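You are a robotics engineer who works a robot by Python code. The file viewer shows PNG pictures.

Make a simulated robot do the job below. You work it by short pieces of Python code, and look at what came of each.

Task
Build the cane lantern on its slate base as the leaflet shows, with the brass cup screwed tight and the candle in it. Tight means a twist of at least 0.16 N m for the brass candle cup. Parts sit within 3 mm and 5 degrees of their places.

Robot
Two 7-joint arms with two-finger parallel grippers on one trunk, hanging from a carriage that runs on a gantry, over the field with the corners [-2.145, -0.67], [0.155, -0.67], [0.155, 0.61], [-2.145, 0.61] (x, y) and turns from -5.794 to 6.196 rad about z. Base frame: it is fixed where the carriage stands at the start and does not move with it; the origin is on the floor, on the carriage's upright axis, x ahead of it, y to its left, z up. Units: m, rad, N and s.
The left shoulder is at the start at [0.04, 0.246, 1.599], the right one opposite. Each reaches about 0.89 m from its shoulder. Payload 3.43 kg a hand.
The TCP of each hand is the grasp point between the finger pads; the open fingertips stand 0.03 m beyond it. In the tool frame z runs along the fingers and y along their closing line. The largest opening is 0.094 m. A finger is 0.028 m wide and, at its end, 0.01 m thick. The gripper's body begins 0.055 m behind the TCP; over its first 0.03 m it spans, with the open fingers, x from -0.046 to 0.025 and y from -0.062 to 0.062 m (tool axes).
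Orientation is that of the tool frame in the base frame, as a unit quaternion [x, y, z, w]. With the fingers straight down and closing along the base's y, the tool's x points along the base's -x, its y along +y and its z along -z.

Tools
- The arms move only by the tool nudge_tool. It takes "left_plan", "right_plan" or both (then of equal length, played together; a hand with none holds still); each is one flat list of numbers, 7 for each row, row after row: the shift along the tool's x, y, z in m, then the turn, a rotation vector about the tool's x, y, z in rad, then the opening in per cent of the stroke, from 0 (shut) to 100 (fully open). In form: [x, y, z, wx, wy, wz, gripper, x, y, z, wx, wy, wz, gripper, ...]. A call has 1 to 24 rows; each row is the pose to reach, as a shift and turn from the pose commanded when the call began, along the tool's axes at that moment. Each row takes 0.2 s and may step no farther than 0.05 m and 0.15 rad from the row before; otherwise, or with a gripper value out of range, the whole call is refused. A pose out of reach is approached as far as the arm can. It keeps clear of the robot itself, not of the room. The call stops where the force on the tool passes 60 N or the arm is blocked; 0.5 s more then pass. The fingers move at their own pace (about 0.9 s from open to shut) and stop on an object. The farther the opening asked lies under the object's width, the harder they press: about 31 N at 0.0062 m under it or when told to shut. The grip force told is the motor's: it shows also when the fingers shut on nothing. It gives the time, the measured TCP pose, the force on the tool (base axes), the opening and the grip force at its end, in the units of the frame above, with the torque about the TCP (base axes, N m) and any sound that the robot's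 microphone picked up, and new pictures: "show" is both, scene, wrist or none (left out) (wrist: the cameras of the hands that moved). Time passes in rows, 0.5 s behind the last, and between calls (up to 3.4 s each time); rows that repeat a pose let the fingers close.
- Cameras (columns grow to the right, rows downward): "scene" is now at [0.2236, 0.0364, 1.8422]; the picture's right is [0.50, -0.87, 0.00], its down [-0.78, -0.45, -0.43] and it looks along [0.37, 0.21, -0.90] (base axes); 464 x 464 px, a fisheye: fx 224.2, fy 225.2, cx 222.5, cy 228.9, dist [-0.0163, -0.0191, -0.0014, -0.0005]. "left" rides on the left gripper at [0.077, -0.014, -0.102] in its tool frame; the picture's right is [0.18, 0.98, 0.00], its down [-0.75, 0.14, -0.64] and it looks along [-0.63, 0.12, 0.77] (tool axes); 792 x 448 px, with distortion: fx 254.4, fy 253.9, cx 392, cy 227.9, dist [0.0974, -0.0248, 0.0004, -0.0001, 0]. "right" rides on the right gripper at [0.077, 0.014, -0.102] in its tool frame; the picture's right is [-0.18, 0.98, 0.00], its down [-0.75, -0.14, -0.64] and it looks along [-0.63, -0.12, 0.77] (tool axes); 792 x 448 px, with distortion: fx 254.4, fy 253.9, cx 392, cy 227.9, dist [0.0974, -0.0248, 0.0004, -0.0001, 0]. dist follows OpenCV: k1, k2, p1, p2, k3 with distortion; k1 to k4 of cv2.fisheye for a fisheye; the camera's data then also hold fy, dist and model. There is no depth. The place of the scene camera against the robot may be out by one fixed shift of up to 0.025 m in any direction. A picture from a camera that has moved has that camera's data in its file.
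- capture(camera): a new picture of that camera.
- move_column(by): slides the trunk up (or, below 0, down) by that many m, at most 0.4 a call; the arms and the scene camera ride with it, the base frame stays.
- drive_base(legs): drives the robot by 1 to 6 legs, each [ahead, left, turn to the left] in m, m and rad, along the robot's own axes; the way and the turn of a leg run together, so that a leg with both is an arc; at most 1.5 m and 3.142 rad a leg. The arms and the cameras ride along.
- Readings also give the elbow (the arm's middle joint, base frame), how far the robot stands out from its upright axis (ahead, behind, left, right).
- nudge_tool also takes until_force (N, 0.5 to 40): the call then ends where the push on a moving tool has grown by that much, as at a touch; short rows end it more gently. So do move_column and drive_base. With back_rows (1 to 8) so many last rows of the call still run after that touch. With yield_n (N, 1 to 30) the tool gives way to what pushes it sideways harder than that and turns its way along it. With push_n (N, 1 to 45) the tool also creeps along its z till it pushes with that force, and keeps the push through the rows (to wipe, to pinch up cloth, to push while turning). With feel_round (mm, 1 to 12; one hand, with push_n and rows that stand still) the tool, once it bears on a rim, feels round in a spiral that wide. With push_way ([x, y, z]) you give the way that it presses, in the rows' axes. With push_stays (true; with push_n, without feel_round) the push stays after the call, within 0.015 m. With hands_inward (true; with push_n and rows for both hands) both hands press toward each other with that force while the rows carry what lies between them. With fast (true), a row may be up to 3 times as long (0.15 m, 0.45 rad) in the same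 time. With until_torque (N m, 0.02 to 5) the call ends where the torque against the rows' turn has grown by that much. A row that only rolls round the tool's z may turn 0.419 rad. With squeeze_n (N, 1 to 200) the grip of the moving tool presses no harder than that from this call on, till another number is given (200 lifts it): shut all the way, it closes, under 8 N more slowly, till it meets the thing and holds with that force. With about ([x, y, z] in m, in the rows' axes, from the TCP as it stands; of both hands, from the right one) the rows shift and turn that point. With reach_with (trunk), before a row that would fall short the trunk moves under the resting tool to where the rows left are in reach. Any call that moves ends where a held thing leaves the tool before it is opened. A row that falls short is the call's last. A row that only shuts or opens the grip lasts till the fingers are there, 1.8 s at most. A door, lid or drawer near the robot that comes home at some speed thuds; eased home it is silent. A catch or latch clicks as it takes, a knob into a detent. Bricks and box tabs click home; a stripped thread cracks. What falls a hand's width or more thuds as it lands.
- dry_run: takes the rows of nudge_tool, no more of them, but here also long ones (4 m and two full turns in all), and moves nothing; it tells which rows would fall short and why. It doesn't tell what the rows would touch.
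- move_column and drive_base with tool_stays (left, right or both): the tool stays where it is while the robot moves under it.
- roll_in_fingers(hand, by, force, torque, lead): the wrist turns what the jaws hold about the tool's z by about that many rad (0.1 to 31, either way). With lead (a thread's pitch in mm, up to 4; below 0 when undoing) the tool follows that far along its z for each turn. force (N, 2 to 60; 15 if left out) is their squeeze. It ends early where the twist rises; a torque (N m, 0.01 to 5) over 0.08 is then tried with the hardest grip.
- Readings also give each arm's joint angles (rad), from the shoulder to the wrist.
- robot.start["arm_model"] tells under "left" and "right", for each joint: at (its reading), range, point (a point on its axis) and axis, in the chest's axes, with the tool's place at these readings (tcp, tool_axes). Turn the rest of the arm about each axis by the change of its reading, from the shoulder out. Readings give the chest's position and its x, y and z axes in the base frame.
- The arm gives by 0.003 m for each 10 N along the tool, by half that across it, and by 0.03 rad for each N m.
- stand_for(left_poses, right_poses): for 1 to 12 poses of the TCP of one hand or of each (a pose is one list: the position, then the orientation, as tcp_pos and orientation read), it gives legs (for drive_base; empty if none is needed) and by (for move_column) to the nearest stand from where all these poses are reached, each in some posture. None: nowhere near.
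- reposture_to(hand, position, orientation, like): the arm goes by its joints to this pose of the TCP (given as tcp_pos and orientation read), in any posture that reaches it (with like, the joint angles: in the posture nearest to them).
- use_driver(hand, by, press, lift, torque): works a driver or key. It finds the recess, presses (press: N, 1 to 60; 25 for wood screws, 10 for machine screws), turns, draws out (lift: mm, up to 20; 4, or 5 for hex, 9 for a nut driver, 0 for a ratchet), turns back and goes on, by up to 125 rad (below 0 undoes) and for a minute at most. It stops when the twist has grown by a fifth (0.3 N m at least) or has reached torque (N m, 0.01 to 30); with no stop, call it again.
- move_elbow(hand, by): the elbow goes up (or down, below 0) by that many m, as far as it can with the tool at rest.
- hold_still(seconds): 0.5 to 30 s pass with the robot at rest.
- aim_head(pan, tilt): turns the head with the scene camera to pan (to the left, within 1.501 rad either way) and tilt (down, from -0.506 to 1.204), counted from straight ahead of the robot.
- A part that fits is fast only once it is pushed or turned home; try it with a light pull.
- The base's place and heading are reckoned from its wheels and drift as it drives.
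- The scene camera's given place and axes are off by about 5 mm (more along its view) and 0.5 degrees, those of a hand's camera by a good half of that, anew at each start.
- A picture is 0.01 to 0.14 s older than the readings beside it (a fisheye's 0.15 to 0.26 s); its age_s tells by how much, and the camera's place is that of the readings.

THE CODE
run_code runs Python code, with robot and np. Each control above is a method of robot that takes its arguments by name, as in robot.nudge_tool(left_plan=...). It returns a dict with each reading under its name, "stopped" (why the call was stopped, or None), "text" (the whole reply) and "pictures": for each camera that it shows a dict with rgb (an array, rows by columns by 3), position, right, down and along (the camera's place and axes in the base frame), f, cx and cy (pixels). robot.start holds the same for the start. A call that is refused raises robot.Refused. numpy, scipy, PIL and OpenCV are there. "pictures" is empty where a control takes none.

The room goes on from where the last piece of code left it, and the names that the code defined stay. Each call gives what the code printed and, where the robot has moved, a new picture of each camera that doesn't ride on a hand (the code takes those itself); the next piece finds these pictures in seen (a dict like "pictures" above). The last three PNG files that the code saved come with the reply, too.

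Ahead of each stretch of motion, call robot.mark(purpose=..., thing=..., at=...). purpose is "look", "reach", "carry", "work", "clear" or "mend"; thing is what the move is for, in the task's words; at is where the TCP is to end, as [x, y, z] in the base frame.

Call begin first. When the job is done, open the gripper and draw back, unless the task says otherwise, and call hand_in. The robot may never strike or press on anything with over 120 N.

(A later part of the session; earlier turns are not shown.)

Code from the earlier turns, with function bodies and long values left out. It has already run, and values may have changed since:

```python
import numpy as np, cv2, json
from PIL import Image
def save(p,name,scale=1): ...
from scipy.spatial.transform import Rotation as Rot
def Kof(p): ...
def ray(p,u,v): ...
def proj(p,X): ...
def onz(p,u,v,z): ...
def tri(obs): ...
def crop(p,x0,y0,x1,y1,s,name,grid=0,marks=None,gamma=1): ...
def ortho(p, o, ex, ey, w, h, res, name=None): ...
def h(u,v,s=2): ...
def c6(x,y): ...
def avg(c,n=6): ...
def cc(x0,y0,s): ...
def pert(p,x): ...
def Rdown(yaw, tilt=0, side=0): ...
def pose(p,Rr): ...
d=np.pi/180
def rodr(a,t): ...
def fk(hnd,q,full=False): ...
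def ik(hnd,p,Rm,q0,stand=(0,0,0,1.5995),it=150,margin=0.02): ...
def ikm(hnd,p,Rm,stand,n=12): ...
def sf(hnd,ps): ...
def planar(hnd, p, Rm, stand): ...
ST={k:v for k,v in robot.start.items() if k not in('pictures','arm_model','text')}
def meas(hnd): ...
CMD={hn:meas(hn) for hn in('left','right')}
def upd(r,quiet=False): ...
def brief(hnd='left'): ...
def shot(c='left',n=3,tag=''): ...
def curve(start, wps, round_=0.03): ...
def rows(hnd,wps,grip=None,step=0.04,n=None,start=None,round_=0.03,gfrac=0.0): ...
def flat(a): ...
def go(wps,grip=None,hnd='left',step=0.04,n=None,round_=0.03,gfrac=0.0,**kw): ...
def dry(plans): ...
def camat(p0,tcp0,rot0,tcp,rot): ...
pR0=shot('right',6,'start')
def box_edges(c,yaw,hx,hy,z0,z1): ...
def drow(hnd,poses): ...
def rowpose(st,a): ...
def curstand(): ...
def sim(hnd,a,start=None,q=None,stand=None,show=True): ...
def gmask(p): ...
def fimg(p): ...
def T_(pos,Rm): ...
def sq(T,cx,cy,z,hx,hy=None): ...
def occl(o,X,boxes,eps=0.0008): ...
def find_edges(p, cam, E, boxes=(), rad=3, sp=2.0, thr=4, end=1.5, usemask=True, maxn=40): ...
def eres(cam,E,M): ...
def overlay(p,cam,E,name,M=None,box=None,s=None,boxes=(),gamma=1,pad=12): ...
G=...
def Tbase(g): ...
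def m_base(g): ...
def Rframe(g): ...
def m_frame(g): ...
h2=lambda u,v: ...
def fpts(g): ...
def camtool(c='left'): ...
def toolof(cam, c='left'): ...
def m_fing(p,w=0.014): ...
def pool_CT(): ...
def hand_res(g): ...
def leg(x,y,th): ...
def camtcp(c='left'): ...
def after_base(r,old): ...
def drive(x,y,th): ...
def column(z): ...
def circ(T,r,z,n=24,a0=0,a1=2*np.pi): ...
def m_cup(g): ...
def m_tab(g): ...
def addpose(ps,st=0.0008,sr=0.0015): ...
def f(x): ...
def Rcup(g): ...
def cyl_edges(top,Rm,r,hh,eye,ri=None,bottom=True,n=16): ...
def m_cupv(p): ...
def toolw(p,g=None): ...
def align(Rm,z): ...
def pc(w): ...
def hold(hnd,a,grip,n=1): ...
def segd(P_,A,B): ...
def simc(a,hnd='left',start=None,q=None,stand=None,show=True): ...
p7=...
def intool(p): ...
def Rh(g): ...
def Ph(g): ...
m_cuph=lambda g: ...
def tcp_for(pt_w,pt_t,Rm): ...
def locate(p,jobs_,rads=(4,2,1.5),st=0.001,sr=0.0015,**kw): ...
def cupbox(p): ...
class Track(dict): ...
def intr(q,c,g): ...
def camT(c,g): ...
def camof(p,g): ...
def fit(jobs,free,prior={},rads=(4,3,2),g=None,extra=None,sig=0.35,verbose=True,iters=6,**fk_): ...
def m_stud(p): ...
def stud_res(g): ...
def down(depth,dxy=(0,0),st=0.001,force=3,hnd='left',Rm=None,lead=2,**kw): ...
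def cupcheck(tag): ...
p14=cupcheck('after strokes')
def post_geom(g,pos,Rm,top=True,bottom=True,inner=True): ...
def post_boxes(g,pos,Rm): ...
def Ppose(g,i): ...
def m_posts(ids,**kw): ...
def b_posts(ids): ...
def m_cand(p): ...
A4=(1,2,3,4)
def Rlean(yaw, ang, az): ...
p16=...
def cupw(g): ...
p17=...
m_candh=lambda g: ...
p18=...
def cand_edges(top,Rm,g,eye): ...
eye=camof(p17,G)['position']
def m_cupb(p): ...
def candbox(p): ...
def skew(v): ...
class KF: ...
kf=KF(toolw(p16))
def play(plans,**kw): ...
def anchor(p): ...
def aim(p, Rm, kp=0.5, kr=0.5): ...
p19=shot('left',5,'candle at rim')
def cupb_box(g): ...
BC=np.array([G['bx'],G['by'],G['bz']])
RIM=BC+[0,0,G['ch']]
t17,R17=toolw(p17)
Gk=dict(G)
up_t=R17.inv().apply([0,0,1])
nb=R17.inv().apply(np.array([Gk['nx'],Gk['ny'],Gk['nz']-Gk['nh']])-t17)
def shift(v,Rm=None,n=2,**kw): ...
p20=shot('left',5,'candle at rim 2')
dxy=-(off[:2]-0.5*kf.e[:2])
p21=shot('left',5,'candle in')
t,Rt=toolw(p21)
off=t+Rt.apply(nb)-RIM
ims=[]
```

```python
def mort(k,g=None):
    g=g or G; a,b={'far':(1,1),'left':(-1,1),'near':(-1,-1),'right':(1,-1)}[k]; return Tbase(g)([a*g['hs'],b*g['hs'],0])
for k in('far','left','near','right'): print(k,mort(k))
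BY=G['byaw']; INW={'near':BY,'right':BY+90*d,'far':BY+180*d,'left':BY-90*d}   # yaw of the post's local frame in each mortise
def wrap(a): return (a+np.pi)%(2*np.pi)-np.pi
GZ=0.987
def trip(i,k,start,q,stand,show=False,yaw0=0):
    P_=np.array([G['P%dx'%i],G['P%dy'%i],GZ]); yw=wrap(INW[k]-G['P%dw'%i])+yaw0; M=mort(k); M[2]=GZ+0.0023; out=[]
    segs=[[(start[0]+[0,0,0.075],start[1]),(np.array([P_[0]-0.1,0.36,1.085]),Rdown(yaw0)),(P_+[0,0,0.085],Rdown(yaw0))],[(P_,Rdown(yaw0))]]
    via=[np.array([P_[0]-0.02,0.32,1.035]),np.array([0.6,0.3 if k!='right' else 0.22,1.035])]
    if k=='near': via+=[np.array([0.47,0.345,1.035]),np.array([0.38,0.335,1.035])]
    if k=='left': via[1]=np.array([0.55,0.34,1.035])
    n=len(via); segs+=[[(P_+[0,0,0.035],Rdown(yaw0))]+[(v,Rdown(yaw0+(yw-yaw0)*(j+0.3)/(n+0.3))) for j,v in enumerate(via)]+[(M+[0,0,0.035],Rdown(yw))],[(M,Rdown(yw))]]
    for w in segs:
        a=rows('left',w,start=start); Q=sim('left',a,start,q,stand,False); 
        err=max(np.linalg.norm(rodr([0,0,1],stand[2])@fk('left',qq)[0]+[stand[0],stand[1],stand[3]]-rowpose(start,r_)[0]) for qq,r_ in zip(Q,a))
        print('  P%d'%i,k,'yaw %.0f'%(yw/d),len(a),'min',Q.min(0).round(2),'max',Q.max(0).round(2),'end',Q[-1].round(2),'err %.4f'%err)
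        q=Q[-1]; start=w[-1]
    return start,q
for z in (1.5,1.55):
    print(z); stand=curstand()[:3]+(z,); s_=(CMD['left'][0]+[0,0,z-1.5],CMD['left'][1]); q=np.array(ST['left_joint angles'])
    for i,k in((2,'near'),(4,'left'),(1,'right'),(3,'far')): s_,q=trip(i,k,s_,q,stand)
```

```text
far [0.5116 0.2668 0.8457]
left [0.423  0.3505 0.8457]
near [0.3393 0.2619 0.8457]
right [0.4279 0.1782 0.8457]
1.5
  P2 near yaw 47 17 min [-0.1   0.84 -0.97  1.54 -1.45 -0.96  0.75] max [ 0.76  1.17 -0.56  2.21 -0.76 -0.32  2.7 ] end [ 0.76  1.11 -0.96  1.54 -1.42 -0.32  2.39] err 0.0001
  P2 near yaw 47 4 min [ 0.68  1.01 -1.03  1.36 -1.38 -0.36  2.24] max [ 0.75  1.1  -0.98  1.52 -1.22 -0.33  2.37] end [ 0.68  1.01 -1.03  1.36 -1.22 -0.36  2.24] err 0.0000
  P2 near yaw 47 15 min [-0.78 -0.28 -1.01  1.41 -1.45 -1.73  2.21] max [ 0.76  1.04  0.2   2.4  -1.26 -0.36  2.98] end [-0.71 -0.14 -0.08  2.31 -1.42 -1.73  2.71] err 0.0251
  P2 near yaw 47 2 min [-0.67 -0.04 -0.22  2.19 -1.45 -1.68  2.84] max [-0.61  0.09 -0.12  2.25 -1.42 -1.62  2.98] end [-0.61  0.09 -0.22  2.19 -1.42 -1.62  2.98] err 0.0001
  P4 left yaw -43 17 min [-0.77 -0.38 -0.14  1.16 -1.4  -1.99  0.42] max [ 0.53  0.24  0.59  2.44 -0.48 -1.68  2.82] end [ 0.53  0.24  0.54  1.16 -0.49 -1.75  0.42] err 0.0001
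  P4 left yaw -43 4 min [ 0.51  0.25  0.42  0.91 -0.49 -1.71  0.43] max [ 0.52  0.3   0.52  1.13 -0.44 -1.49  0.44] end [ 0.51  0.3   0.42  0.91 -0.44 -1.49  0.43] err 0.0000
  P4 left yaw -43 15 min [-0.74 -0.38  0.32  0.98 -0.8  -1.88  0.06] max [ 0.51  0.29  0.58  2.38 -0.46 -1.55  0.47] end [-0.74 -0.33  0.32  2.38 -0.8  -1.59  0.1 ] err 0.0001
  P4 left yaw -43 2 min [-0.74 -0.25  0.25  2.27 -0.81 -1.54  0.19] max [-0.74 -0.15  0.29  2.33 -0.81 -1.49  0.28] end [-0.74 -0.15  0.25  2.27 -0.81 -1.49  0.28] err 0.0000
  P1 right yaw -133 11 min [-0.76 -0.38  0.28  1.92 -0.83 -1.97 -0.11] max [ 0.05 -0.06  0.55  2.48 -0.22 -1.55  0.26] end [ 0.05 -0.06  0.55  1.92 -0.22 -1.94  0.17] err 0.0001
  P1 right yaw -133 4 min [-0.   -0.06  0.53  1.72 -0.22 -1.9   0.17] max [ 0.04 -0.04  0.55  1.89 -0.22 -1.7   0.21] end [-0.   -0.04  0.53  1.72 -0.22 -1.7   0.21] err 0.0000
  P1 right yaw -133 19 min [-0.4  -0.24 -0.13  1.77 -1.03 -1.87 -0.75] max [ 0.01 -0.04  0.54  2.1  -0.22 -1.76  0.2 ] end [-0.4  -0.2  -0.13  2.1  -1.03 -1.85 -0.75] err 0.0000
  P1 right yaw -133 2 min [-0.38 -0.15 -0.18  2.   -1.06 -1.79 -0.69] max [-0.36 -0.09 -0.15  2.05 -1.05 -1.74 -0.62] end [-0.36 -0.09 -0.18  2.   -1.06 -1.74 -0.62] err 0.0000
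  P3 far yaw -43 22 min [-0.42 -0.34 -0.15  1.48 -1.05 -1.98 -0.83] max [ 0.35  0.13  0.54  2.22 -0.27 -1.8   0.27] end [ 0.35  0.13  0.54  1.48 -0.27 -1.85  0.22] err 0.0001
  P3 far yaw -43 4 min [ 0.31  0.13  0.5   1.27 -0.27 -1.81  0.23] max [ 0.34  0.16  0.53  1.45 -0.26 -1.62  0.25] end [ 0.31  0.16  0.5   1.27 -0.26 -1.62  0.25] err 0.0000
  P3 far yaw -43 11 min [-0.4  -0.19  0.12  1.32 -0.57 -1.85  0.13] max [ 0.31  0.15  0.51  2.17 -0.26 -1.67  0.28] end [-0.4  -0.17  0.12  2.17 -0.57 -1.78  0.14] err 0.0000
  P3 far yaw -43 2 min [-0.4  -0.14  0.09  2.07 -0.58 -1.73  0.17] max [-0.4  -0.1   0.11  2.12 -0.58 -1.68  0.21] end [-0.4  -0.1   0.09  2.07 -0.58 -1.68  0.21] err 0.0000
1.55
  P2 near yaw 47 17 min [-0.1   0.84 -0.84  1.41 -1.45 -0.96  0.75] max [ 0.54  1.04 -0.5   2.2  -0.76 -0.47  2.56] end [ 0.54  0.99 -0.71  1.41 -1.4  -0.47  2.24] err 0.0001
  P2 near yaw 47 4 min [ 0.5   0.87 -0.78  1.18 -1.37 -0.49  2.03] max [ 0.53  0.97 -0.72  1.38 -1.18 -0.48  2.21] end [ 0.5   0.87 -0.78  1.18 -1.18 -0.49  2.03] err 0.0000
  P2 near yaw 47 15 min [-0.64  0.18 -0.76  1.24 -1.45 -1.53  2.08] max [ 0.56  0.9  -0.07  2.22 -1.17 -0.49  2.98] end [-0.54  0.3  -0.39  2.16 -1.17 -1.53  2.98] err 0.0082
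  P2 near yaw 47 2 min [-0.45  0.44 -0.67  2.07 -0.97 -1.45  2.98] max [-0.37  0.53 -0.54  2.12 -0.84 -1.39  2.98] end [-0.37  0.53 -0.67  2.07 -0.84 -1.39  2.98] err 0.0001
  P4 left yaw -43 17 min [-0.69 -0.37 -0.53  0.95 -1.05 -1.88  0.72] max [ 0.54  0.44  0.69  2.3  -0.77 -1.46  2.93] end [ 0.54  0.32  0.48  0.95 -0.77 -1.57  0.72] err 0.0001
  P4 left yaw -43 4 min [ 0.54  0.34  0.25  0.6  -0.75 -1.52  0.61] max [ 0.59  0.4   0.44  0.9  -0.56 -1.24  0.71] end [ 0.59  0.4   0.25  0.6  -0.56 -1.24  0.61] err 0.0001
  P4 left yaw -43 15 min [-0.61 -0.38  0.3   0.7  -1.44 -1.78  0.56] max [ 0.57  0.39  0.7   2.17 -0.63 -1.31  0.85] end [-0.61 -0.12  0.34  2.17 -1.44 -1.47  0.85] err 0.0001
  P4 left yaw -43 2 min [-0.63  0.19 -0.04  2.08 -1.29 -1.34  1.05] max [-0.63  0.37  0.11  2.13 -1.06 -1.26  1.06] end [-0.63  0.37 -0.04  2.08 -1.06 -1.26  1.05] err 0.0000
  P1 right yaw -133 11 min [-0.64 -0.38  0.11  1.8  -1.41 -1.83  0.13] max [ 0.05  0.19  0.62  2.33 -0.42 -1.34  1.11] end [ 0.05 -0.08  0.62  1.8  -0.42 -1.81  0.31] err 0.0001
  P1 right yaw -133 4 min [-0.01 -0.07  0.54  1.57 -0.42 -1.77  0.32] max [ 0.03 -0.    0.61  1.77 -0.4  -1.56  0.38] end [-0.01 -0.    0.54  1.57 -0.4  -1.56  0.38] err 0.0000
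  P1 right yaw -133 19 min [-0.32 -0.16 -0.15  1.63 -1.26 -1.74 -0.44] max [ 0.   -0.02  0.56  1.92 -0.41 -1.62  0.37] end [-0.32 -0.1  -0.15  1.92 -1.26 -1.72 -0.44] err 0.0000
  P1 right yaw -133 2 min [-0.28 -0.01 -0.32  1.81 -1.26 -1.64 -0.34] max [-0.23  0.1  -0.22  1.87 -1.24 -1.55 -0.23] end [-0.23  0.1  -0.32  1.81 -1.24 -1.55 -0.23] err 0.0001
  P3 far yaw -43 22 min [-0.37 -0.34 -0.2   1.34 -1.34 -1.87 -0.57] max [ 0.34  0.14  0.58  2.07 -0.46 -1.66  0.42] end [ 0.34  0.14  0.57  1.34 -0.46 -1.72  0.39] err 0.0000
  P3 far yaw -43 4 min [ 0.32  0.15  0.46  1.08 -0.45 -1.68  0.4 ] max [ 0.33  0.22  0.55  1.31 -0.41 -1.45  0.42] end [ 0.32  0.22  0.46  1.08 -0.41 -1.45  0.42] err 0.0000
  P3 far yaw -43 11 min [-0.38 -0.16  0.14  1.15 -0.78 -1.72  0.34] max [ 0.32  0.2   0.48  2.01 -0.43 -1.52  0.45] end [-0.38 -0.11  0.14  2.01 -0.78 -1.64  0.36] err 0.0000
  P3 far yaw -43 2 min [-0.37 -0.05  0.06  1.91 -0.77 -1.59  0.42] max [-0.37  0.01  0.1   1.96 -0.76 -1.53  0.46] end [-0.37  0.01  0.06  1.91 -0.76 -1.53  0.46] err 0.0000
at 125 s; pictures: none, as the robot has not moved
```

```python
for z in (1.5,1.56):
    print(z); stand=curstand()[:3]+(z,); s_=(CMD['left'][0]+[0,0,z-1.5],CMD['left'][1]); q=np.array(ST['left_joint angles'])
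    for i,k in((4,'far'),(3,'right')): s_,q=trip(i,k,s_,q,stand)
    Rz=Rot.from_euler('z',30*d); c0=np.array([0.154,0.221,0]); s_=(Rz.apply(s_[0]+[0,0,0.08]-c0)+c0,Rz*s_[1]); q,e=ik('left',s_[0],s_[1],q,(0.154,0.221,0,z)); s_=(s_[0]-[0,0,0.0],s_[1])
    for i,k in((2,'near'),(1,'left')): s_,q=trip(i,k,s_,q,(0.154,0.221,0,z))
```

```text
1.5
  P4 far yaw -133 17 min [-0.1   0.84 -1.15  0.82 -1.45 -0.96  0.75] max [ 1.09  1.05 -0.52  2.2  -0.76 -0.26  2.38] end [ 1.09  0.84 -1.15  0.82 -1.39 -0.26  1.98] err 0.0001
  P4 far yaw -133 4 min [ 1.03  0.67 -1.22  0.48 -1.35 -0.26  1.79] max [ 1.07  0.82 -1.16  0.79 -1.19 -0.19  1.95] end [ 1.03  0.67 -1.22  0.48 -1.19 -0.19  1.79] err 0.0001
  P4 far yaw -133 19 min [ 0.82  0.72 -1.45  0.6  -1.37 -0.63  0.88] max [ 1.06  1.02 -1.19  2.1  -1.24 -0.22  1.86] end [ 0.83  0.89 -1.45  2.1  -1.37 -0.63  0.88] err 0.0001
  P4 far yaw -133 2 min [ 0.77  0.87 -1.48  2.01 -1.31 -0.67  0.76] max [ 0.8   0.88 -1.47  2.06 -1.26 -0.66  0.82] end [ 0.77  0.87 -1.48  2.01 -1.26 -0.67  0.76] err 0.0000
  P3 right yaw -133 22 min [ 0.8   0.88 -1.47  1.26 -1.45 -0.65  0.83] max [ 1.04  1.14 -1.24  2.2  -1.32 -0.21  2.58] end [ 1.04  1.03 -1.25  1.26 -1.35 -0.21  2.26] err 0.0000
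  P3 right yaw -133 4 min [ 0.94  0.91 -1.31  1.06 -1.31 -0.21  2.14] max [ 1.02  1.01 -1.26  1.24 -1.16 -0.2   2.24] end [ 0.94  0.91 -1.31  1.06 -1.16 -0.2   2.14] err 0.0000
  P3 right yaw -133 19 min [ 0.96  0.49 -1.7   1.11 -1.45 -0.65  1.31] max [ 1.03  0.94 -1.3   2.05 -1.2  -0.2   2.17] end [ 0.99  0.49 -1.7   2.05 -1.45 -0.65  1.31] err 0.0000
  P3 right yaw -133 2 min [ 0.93  0.49 -1.73  1.96 -1.39 -0.7   1.19] max [ 0.96  0.49 -1.72  2.01 -1.34 -0.67  1.25] end [ 0.93  0.49 -1.73  1.96 -1.34 -0.7   1.19] err 0.0000
  P2 near yaw 47 18 min [ 1.26  0.28 -1.82  0.9  -1.45 -0.46  1.55] max [ 1.43  0.54 -1.68  2.33 -1.27 -0.02  2.54] end [ 1.36  0.28 -1.74  0.9  -1.27 -0.02  2.2 ] err 0.0001
  P2 near yaw 47 4 min [ 1.22  0.13 -1.83  0.57 -1.24 -0.02  2.07] max [ 1.34  0.26 -1.75  0.86 -1.12  0.05  2.19] end [ 1.22  0.13 -1.83  0.57 -1.12  0.05  2.07] err 0.0001
  P2 near yaw 47 15 min [-0.53 -0.24 -1.8   0.68 -1.45 -1.9   2.11] max [ 1.28  0.67 -0.23  2.13 -1.15  0.02  2.98] end [-0.52 -0.21 -0.31  2.1  -1.36 -1.9   2.34] err 0.0424
  P2 near yaw 47 2 min [-0.48 -0.15 -0.36  1.99 -1.42 -1.85  2.42] max [-0.43 -0.09 -0.33  2.05 -1.39 -1.8   2.53] end [-0.43 -0.09 -0.36  1.99 -1.42 -1.8   2.53] err 0.0000
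  P1 left yaw 47 13 min [-0.56 -0.28 -0.32  1.46 -1.39 -1.99  0.46] max [ 0.37 -0.12  0.03  2.22 -0.47 -1.86  2.42] end [ 0.37 -0.12  0.03  1.46 -0.47 -1.86  0.46] err 0.0002
  P1 left yaw 47 4 min [ 0.36 -0.11 -0.06  1.24 -0.47 -1.82  0.47] max [ 0.37 -0.04  0.02  1.43 -0.45 -1.61  0.51] end [ 0.36 -0.04 -0.06  1.24 -0.45 -1.61  0.51] err 0.0000
  P1 left yaw 47 10 min [-0.38 -0.12 -0.37  1.3  -0.46 -1.84  0.51] max [ 0.36  0.12 -0.03  2.16 -0.16 -1.67  1.36] end [-0.38  0.12 -0.37  2.16 -0.16 -1.76  1.36] err 0.0000
  P1 left yaw 47 2 min [-0.38  0.13 -0.38  2.07 -0.16 -1.71  1.37] max [-0.38  0.14 -0.37  2.12 -0.16 -1.67  1.38] end [-0.38  0.14 -0.38  2.07 -0.16 -1.67  1.38] err 0.0000
1.56
  P4 far yaw -133 17 min [-0.1   0.7  -0.84  0.58 -1.45 -0.96  0.75] max [ 0.93  0.91 -0.47  2.19 -0.76 -0.49  2.18] end [ 0.93  0.7  -0.82  0.58 -1.3  -0.49  1.71] err 0.0002
  P4 far yaw -133 4 min [ 0.9   0.48 -0.86  0.07 -1.25 -0.82  0.91] max [ 0.96  0.67 -0.25  0.51 -0.76 -0.44  1.66] end [ 0.9   0.48 -0.25  0.09 -0.76 -0.82  0.91] err 0.0001
  P4 far yaw -133 19 min [ 0.53  0.5  -1.27  0.09 -1.29 -0.75  0.62] max [ 0.95  0.92 -0.51  1.93 -0.95 -0.43  1.57] end [ 0.56  0.84 -1.27  1.93 -1.27 -0.75  0.62] err 0.0001
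  P4 far yaw -133 2 min [ 0.52  0.81 -1.29  1.83 -1.2  -0.77  0.48] max [ 0.54  0.83 -1.28  1.88 -1.13 -0.76  0.55] end [ 0.52  0.81 -1.29  1.83 -1.13 -0.77  0.48] err 0.0000
  P3 right yaw -133 22 min [ 0.54  0.83 -1.27  1.08 -1.42 -0.76  0.56] max [ 0.77  1.02 -0.87  2.03 -1.21 -0.4   2.41] end [ 0.77  0.9  -0.9   1.08 -1.33 -0.4   2.06] err 0.0000
  P3 right yaw -133 4 min [ 0.74  0.75 -0.97  0.79 -1.3  -0.4   1.85] max [ 0.76  0.88 -0.91  1.04 -1.12 -0.36  2.03] end [ 0.74  0.75 -0.97  0.79 -1.12 -0.36  1.85] err 0.0000
  P3 right yaw -133 19 min [ 0.68  0.51 -1.48  0.87 -1.41 -0.83  1.01] max [ 0.78  0.8  -0.95  1.87 -1.17 -0.38  1.91] end [ 0.68  0.51 -1.48  1.87 -1.41 -0.83  1.01] err 0.0002
  P3 right yaw -133 2 min [ 0.64  0.51 -1.51  1.77 -1.33 -0.85  0.84] max [ 0.66  0.51 -1.49  1.82 -1.25 -0.85  0.92] end [ 0.64  0.51 -1.51  1.77 -1.25 -0.85  0.84] err 0.0000
  P2 near yaw 47 18 min [ 1.01  0.19 -1.8   0.66 -1.45 -0.63  1.34] max [ 1.22  0.54 -1.57  2.19 -1.22 -0.11  2.39] end [ 1.22  0.19 -1.63  0.66 -1.22 -0.11  2.03] err 0.0001
  P2 near yaw 47 4 min [ 1.12 -0.1  -2.49  0.24 -1.19 -0.09  1.91] max [ 1.2   0.16 -1.65  0.59 -0.78  0.6   2.39] end [ 1.12 -0.1  -2.49  0.24 -0.78  0.6   2.39] err 0.0002
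  P2 near yaw 47 15 min [-0.36 -0.38 -2.18  0.05 -1.45 -1.7   1.77] max [ 1.14  0.03 -0.37  1.93 -0.97  0.4   2.74] end [-0.33  0.03 -0.47  1.9  -1.43 -1.7   2.69] err 0.1653
  P2 near yaw 47 2 min [-0.23  0.12 -0.79  1.79 -1.44 -1.6   2.85] max [-0.09  0.24 -0.59  1.84 -1.36 -1.46  2.98] end [-0.09  0.24 -0.79  1.79 -1.36 -1.46  2.98] err 0.0000
  P1 left yaw 47 13 min [-0.45 -0.38 -0.58  1.13 -1.45 -1.95  1.08] max [ 0.48  0.11  0.26  2.02 -1.21 -1.61  2.85] end [ 0.48 -0.06  0.1   1.13 -1.21 -1.67  1.15] err 0.0001
  P1 left yaw 47 4 min [ 0.49 -0.01 -0.29  0.89 -1.17 -1.59  1.09] max [ 0.53  0.11  0.02  1.09 -0.91 -1.26  1.16] end [ 0.53  0.11 -0.29  0.89 -0.91 -1.26  1.09] err 0.0001
  P1 left yaw 47 10 min [-0.35 -0.13 -0.23  0.96 -1.08 -1.71  1.13] max [ 0.51  0.1  -0.04  1.95 -0.99 -1.34  1.94] end [-0.35 -0.   -0.15  1.95 -0.99 -1.63  1.94] err 0.0001
  P1 left yaw 47 2 min [-0.32  0.07 -0.28  1.84 -0.97 -1.57  2.01] max [-0.28  0.15 -0.21  1.89 -0.94 -1.5   2.07] end [-0.28  0.15 -0.28  1.84 -0.94 -1.5   2.07] err 0.0000
at 125 s; pictures: none, as the robot has not moved
```

```python
def pre(a,grip):
    b=np.zeros((1,7)); b[0,6]=grip; return np.r_[b,a]
def Pg(i,z=GZ): return np.array([G['P%dx'%i],G['P%dy'%i],z])
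t,Rt=CMD['left']
robot.mark(purpose='clear',thing='candle',at=(t+[0,0,0.07]).tolist())
wps=[(t+[0,0,0.075],Rt),(np.array([0.66,0.32,1.078]),Rlean(-35*d,6*d,-90*d)),(Pg(4,1.072),Rdown(0))]
a=rows('left',wps,grip=pc(0.052),round_=0.04); a[6:,6]=pc(0.042); Q=simc(a)
if 'every row' in dry({'left':a})['text']:
    play({'left':np.array([[0,0,0,0,0,0,pc(0.052)]])},squeeze_n=200)
    robot.mark(purpose='reach',thing='post',at=Pg(4).tolist())
    play({'left':a}); p22=shot('left',5,'over P4'); save(p22,'b.png',2)
    overlay(p22,camof(p22,G),m_posts(A4)(G),'a.png',boxes=b_posts(A4)(G))
```

```text
[-0.1   0.84 -0.84  2.04 -0.76 -0.93  0.74] err 0.0000 elbow [0.42 0.62 1.26] tcp [0.426 0.264 0.937] leaf 0.076 
[-0.08  0.85 -0.78  2.15 -0.97 -0.96  0.94] err 0.0001 elbow [0.43 0.62 1.26] tcp [0.426 0.264 0.975] leaf 0.091 
[-0.04  0.86 -0.7   2.2  -1.19 -0.92  1.2 ] err 0.0000 elbow [0.44 0.62 1.26] tcp [0.448 0.269 1.001] leaf 0.103 
[ 0.01  0.87 -0.63  2.19 -1.3  -0.85  1.39] err 0.0000 elbow [0.46 0.62 1.27] tcp [0.48  0.277 1.013] leaf 0.111 
[ 0.06  0.89 -0.58  2.16 -1.38 -0.78  1.54] err 0.0000 elbow [0.47 0.62 1.28] tcp [0.513 0.285 1.025] leaf 0.119 
[ 0.12  0.91 -0.55  2.12 -1.45 -0.71  1.68] err 0.0000 elbow [0.48 0.61 1.29] tcp [0.545 0.292 1.036] leaf 0.129 
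[ 0.23  0.97 -0.6   2.07 -1.45 -0.62  1.81] err 0.0000 elbow [0.51 0.61 1.31] tcp [0.578 0.3   1.048] leaf 0.145 
[ 0.35  1.02 -0.66  2.01 -1.45 -0.53  1.92] err 0.0000 elbow [0.52 0.61 1.33] tcp [0.61  0.308 1.06 ] leaf 0.154 
[ 0.47  1.05 -0.73  1.94 -1.45 -0.45  2.02] err 0.0000 elbow [0.54 0.61 1.35] tcp [0.643 0.316 1.072] leaf 0.162 
[ 0.57  1.07 -0.79  1.84 -1.45 -0.4   2.07] err 0.0000 elbow [0.55 0.61 1.36] tcp [0.678 0.326 1.077] leaf 0.167 
[ 0.64  1.05 -0.81  1.71 -1.45 -0.38  2.07] err 0.0000 elbow [0.56 0.6  1.36] tcp [0.714 0.339 1.076] leaf 0.169 
[ 0.71  1.03 -0.85  1.56 -1.45 -0.36  2.07] err 0.0000 elbow [0.57 0.59 1.37] tcp [0.75  0.351 1.075] leaf 0.176 
[ 0.8   1.   -0.9   1.39 -1.45 -0.35  2.06] err 0.0000 elbow [0.58 0.57 1.37] tcp [0.785 0.363 1.075] leaf 0.189 
[ 0.88  0.94 -0.93  1.19 -1.45 -0.36  2.03] err 0.0001 elbow [0.59 0.55 1.37] tcp [0.821 0.376 1.074] leaf 0.207 
[ 0.97  0.87 -0.96  0.95 -1.44 -0.37  1.97] err 0.0001 elbow [0.61 0.52 1.38] tcp [0.856 0.388 1.073] leaf 0.229 
[ 1.02  0.82 -0.98  0.8  -1.42 -0.37  1.93] err 0.0000 elbow [0.62 0.51 1.38] tcp [0.874 0.394 1.072] leaf 0.239 
every row is in reach
t 125.3 stopped None tcp [0.4266 0.265  0.9179] yaw -90.24 z [-0.0019 -0.2122 -0.9772] F [-0.4, 0.3, -0.1] M [0.0, 0.01, -0.03] open 0.0519 0.0 q [-0.1   0.83 -0.87  1.99 -0.67 -0.9   0.66]
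t 129.0 stopped None tcp [0.8732 0.395  1.0734] yaw -0.46 z [-0.    -0.006 -1.   ] F [0.2, 0.5, 0.5] M [-0.01, 0.01, -0.01] open 0.0418 0.1 q [ 1.16  0.87 -1.31  0.88 -1.35 -0.15  2.03]
at 129 s; pictures: scene, b.png, a.png
```

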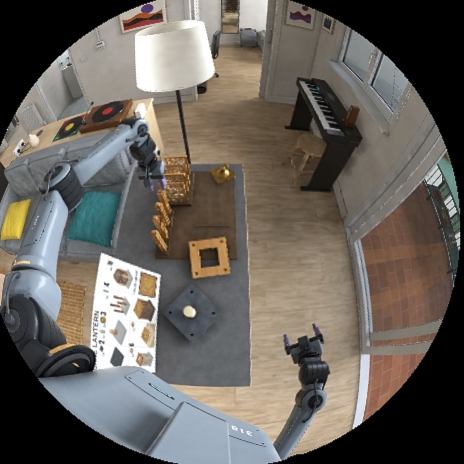

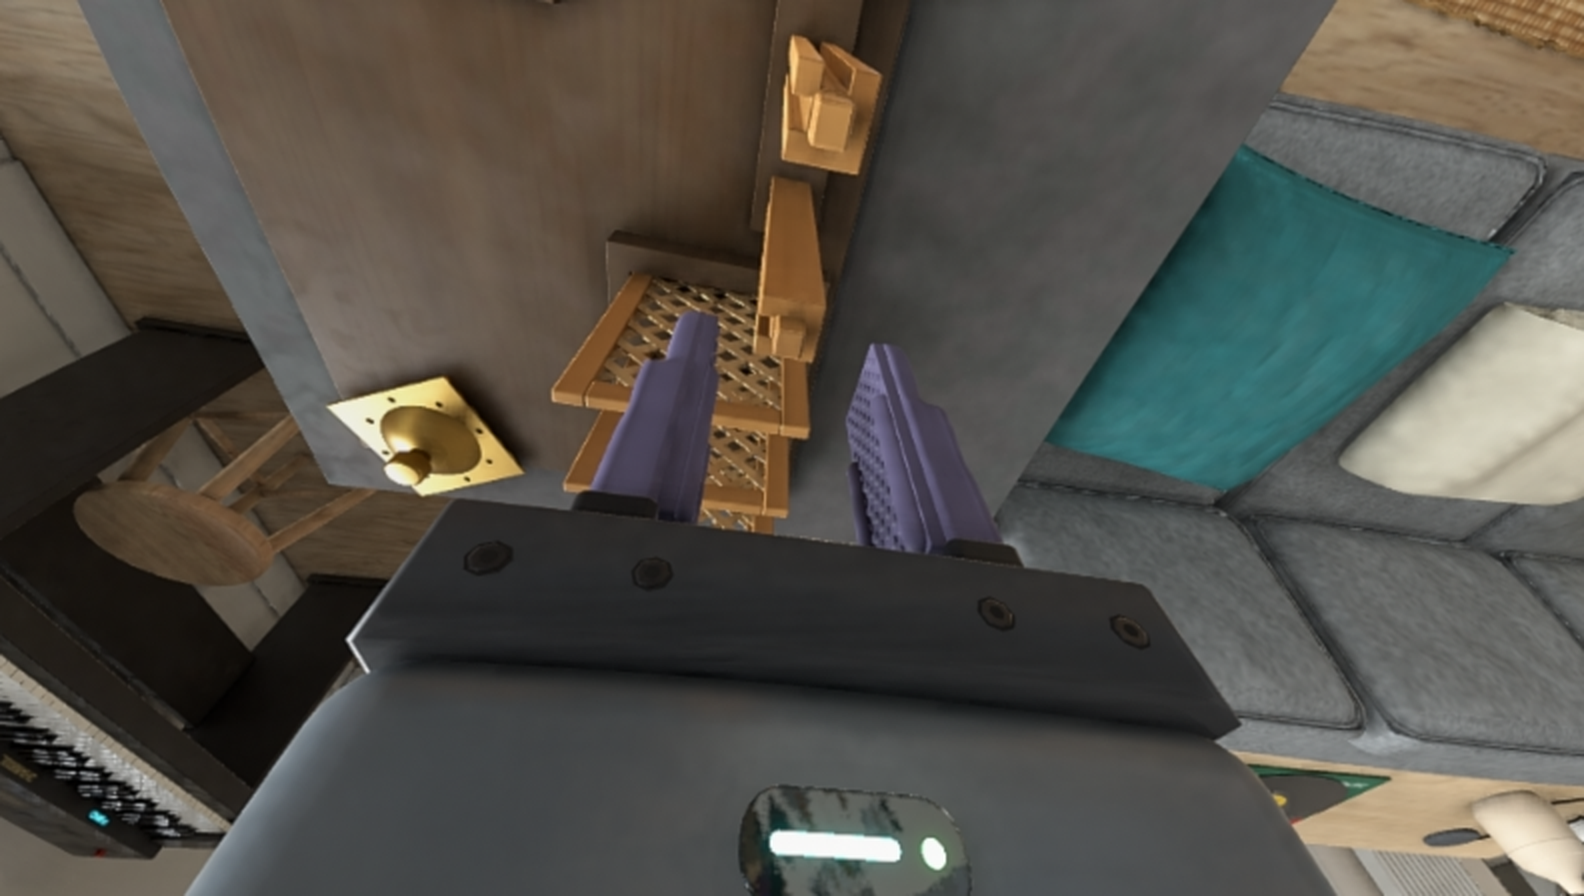

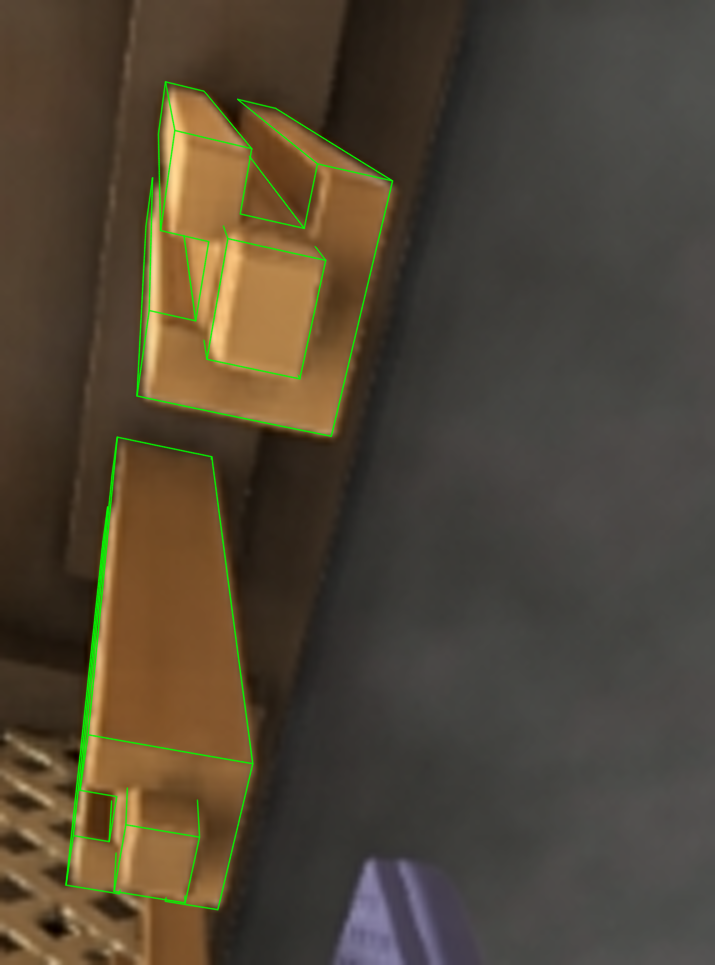

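```python
crop(p22,370,10,455,190,9,'a.png',20)
pk,pp=addpose([p22,p16])
pj2=[(p,m_posts(A4,inner=False),b_posts(A4)) for p in (pR0,p7,p16)]+[(p22,m_posts((3,4)),b_posts(A4))]
pfree=['pa','pL','pt','ptl','pg','pd','rkz']+['P%d%s'%(i,k) for i in A4 for k in 'xy']
Ms,sd=fit(pj2,pfree+pk[:6],{**{k:0.001 for k in pfree},**pp},rads=(3,2,1.5,1.2))
overlay(p22,camof(p22,G),m_posts(A4)(G),'b.png',Ms[-1],boxes=b_posts(A4)(G),box=(370,10,455,190),s=9); anchor(p22)
```

```text
pa=0.0109(0.0000) pL=0.1699(0.0002) pt=0.0048(0.0000) ptl=0.0101(0.0002) pg=0.0033(0.0000) pd=0.0049(0.0001) rkz=0.8422(0.0002) P1x=0.6955(0.0001) P1y=0.3958(0.0000) P2x=0.7542(0.0001) P2y=0.3943(0.0001) P3x=0.8140(0.0001) P3y=0.3943(0.0001) P4x=0.8734(0.0002) P4y=0.3940(0.0001)
res [(1, 951, 0.19), (15, 564, 0.31), (27, 183, 0.35), (33, 498, 0.32)]
innov [ -1.5  -0.2  -0.7  -7.9   3.7 -12.6] err now [ -1.   -0.   -0.2  -6.5   3.2 -11.8]
at 129 s; pictures: a.png, b.png
```

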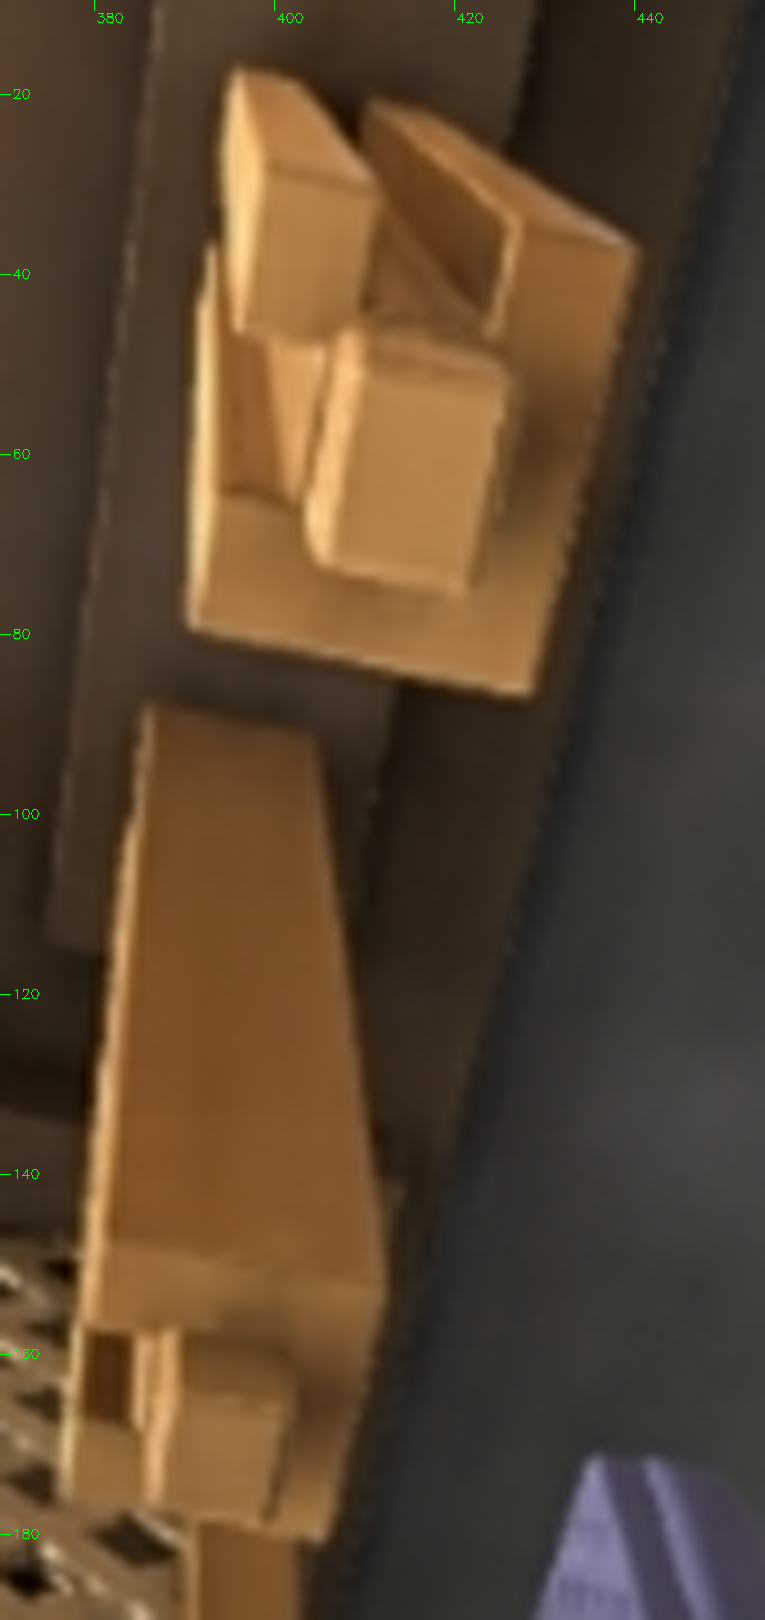

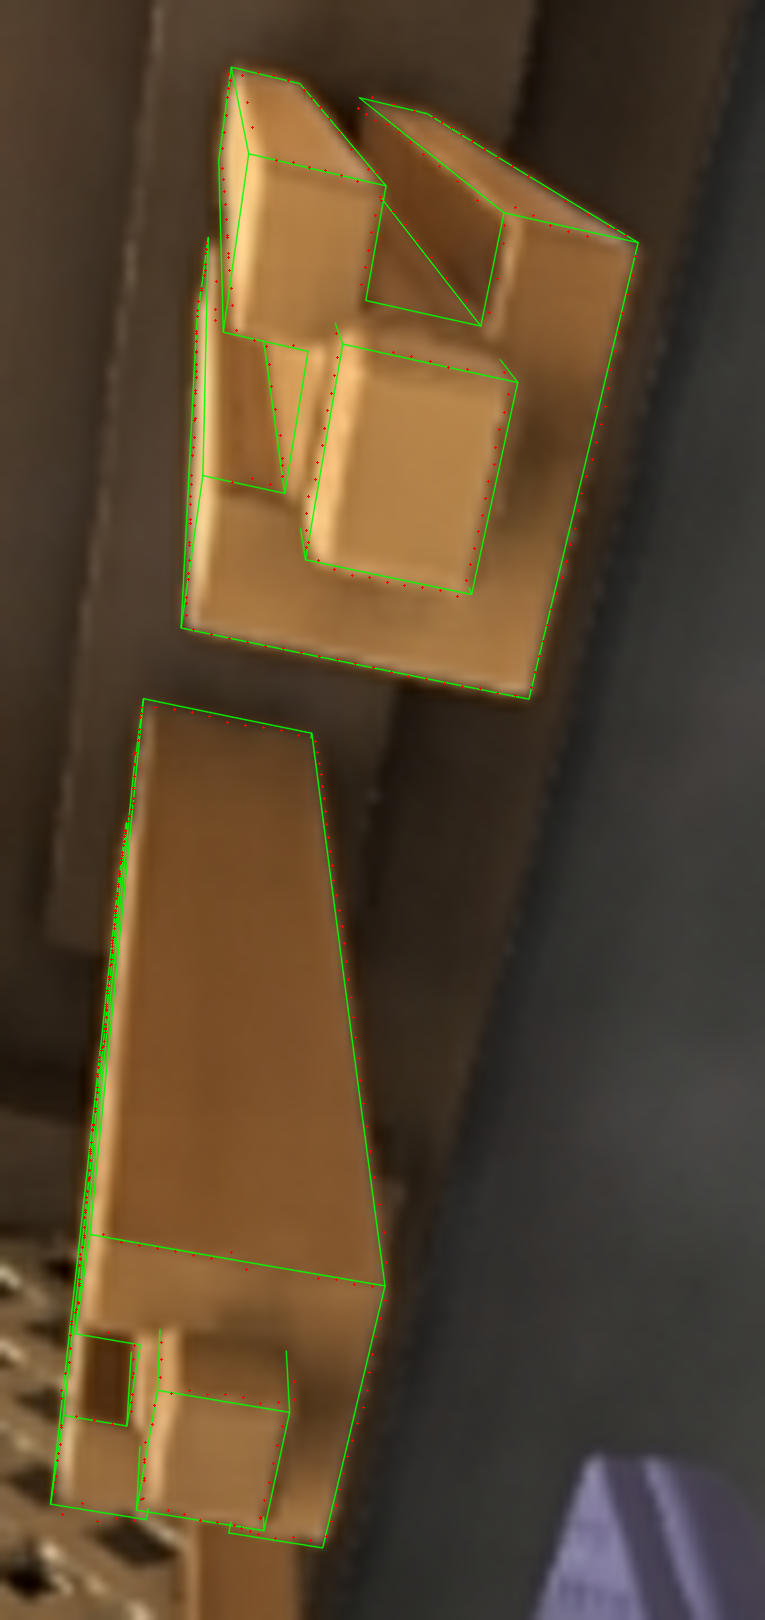

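```python
G.update(pa=0.011,pt=0.0049,ptl=0.0105,pg=0.0034,pd=0.005)
a=hold('left',rows('left',[aim(Pg(4),Rdown(0),0.4,0.5)],step=0.03),0); simc(a)
if 'every row' in dry({'left':a})['text']:
    play({'left':a}); p23=shot('left',5,'P4 held'); save(p23,'b.png',2)
    overlay(p23,camof(p23,G),m_posts(A4)(G),'a.png',boxes=b_posts(A4)(G),box=(330,0,500,300),s=4)
```

```text
[ 1.14  0.84 -1.32  0.84 -1.32 -0.15  2.02] err 0.0000 elbow [0.62 0.51 1.4 ] tcp [0.874 0.394 1.057] leaf 0.237 
[ 1.11  0.8  -1.34  0.75 -1.26 -0.14  1.99] err 0.0000 elbow [0.62 0.49 1.39] tcp [0.874 0.394 1.029] leaf 0.228 
[ 1.08  0.74 -1.37  0.64 -1.2  -0.11  1.94] err 0.0001 elbow [0.62 0.48 1.37] tcp [0.874 0.394 1.001] leaf 0.220 
[ 1.07  0.7  -1.38  0.57 -1.17 -0.09  1.91] err 0.0000 elbow [0.62 0.46 1.37] tcp [0.874 0.394 0.987] leaf 0.215 
[ 1.07  0.7  -1.38  0.57 -1.17 -0.09  1.91] err 0.0000 elbow [0.62 0.46 1.37] tcp [0.874 0.394 0.987] leaf 0.215 
every row is in reach
t 131.1 stopped None tcp [0.8749 0.395  0.9864] yaw 0.11 z [ 0.002  0.004 -1.   ] F [-0.4, 0.1, -0.3] M [0.05, 0.01, -0.02] open 0.0253 31.0 q [ 1.06  0.69 -1.36  0.55 -1.17 -0.1   1.89]
at 131 s; pictures: scene, b.png, a.png
```

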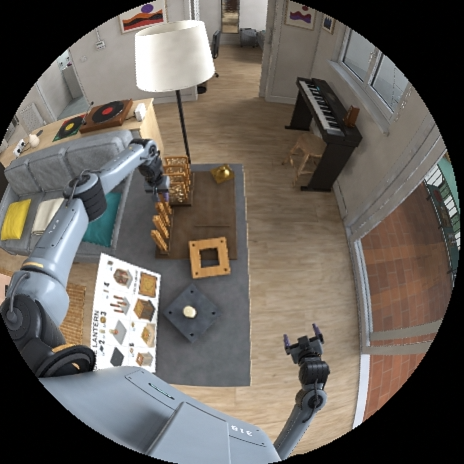

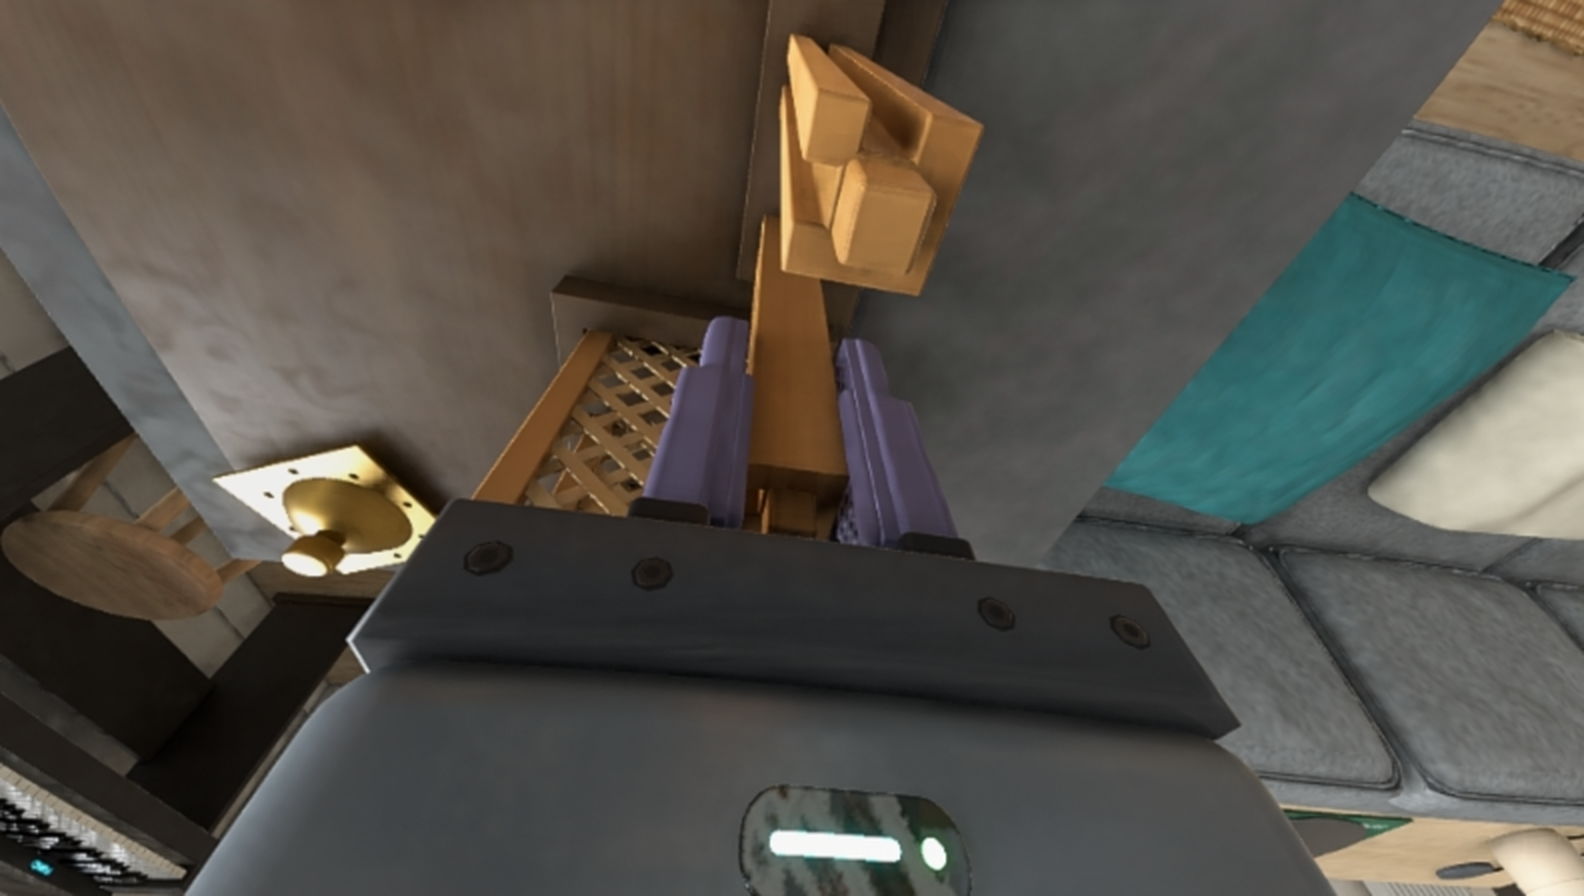

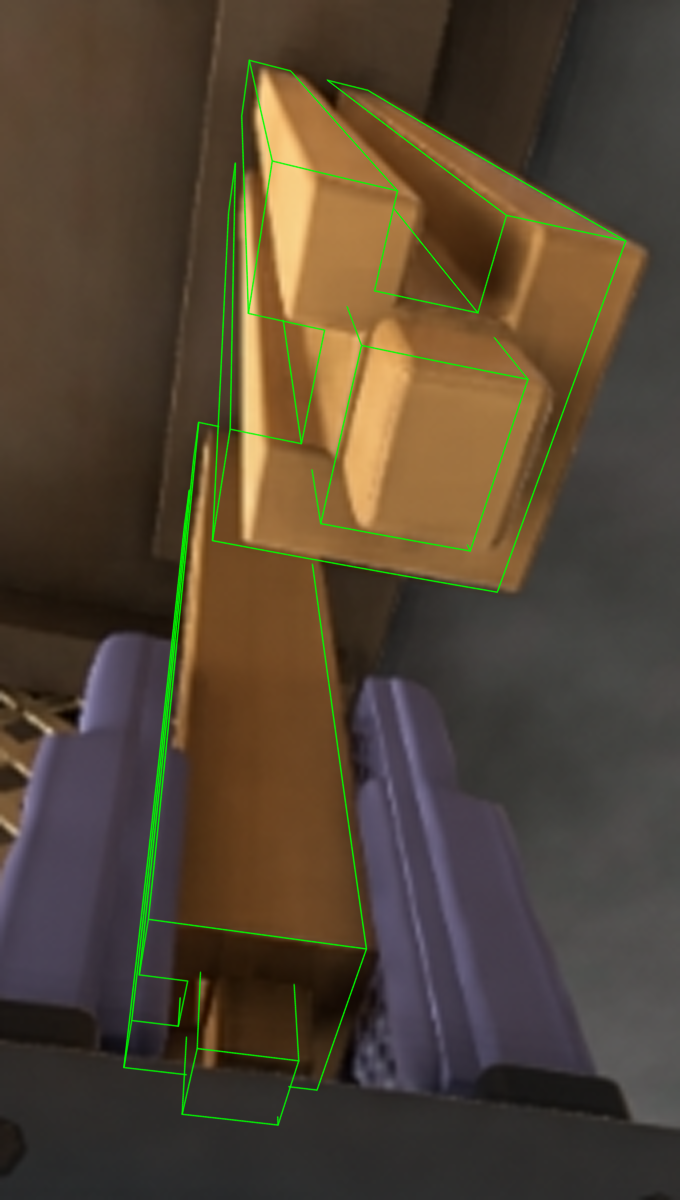

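```python
crop(p23,340,150,460,280,10,'a.png',20,gamma=0.55)
crop(p22,410,165,510,285,10,'b.png',20,gamma=0.6)
Ms=locate(p23,[(m_posts((3,)),b_posts(A4))],rads=(8,5,3,2,1.5),st=0.0015); anchor(p23)
overlay(p23,camof(p23,G),m_posts(A4)(G),'c.png',Ms[0],boxes=b_posts(A4)(G),box=(330,0,500,300),s=4)
```

```text
res [(34, 425, 0.39)]
pose corr [-0.2 -1.4  1.7 -5.7  1.7 -0.4]
innov [-0.3  0.2  0.5 -3.1 -0.9 -8. ] err now [-0.2  0.2  0.3 -2.6 -0.7 -7.6]
at 131 s; pictures: a.png, b.png, c.png
```

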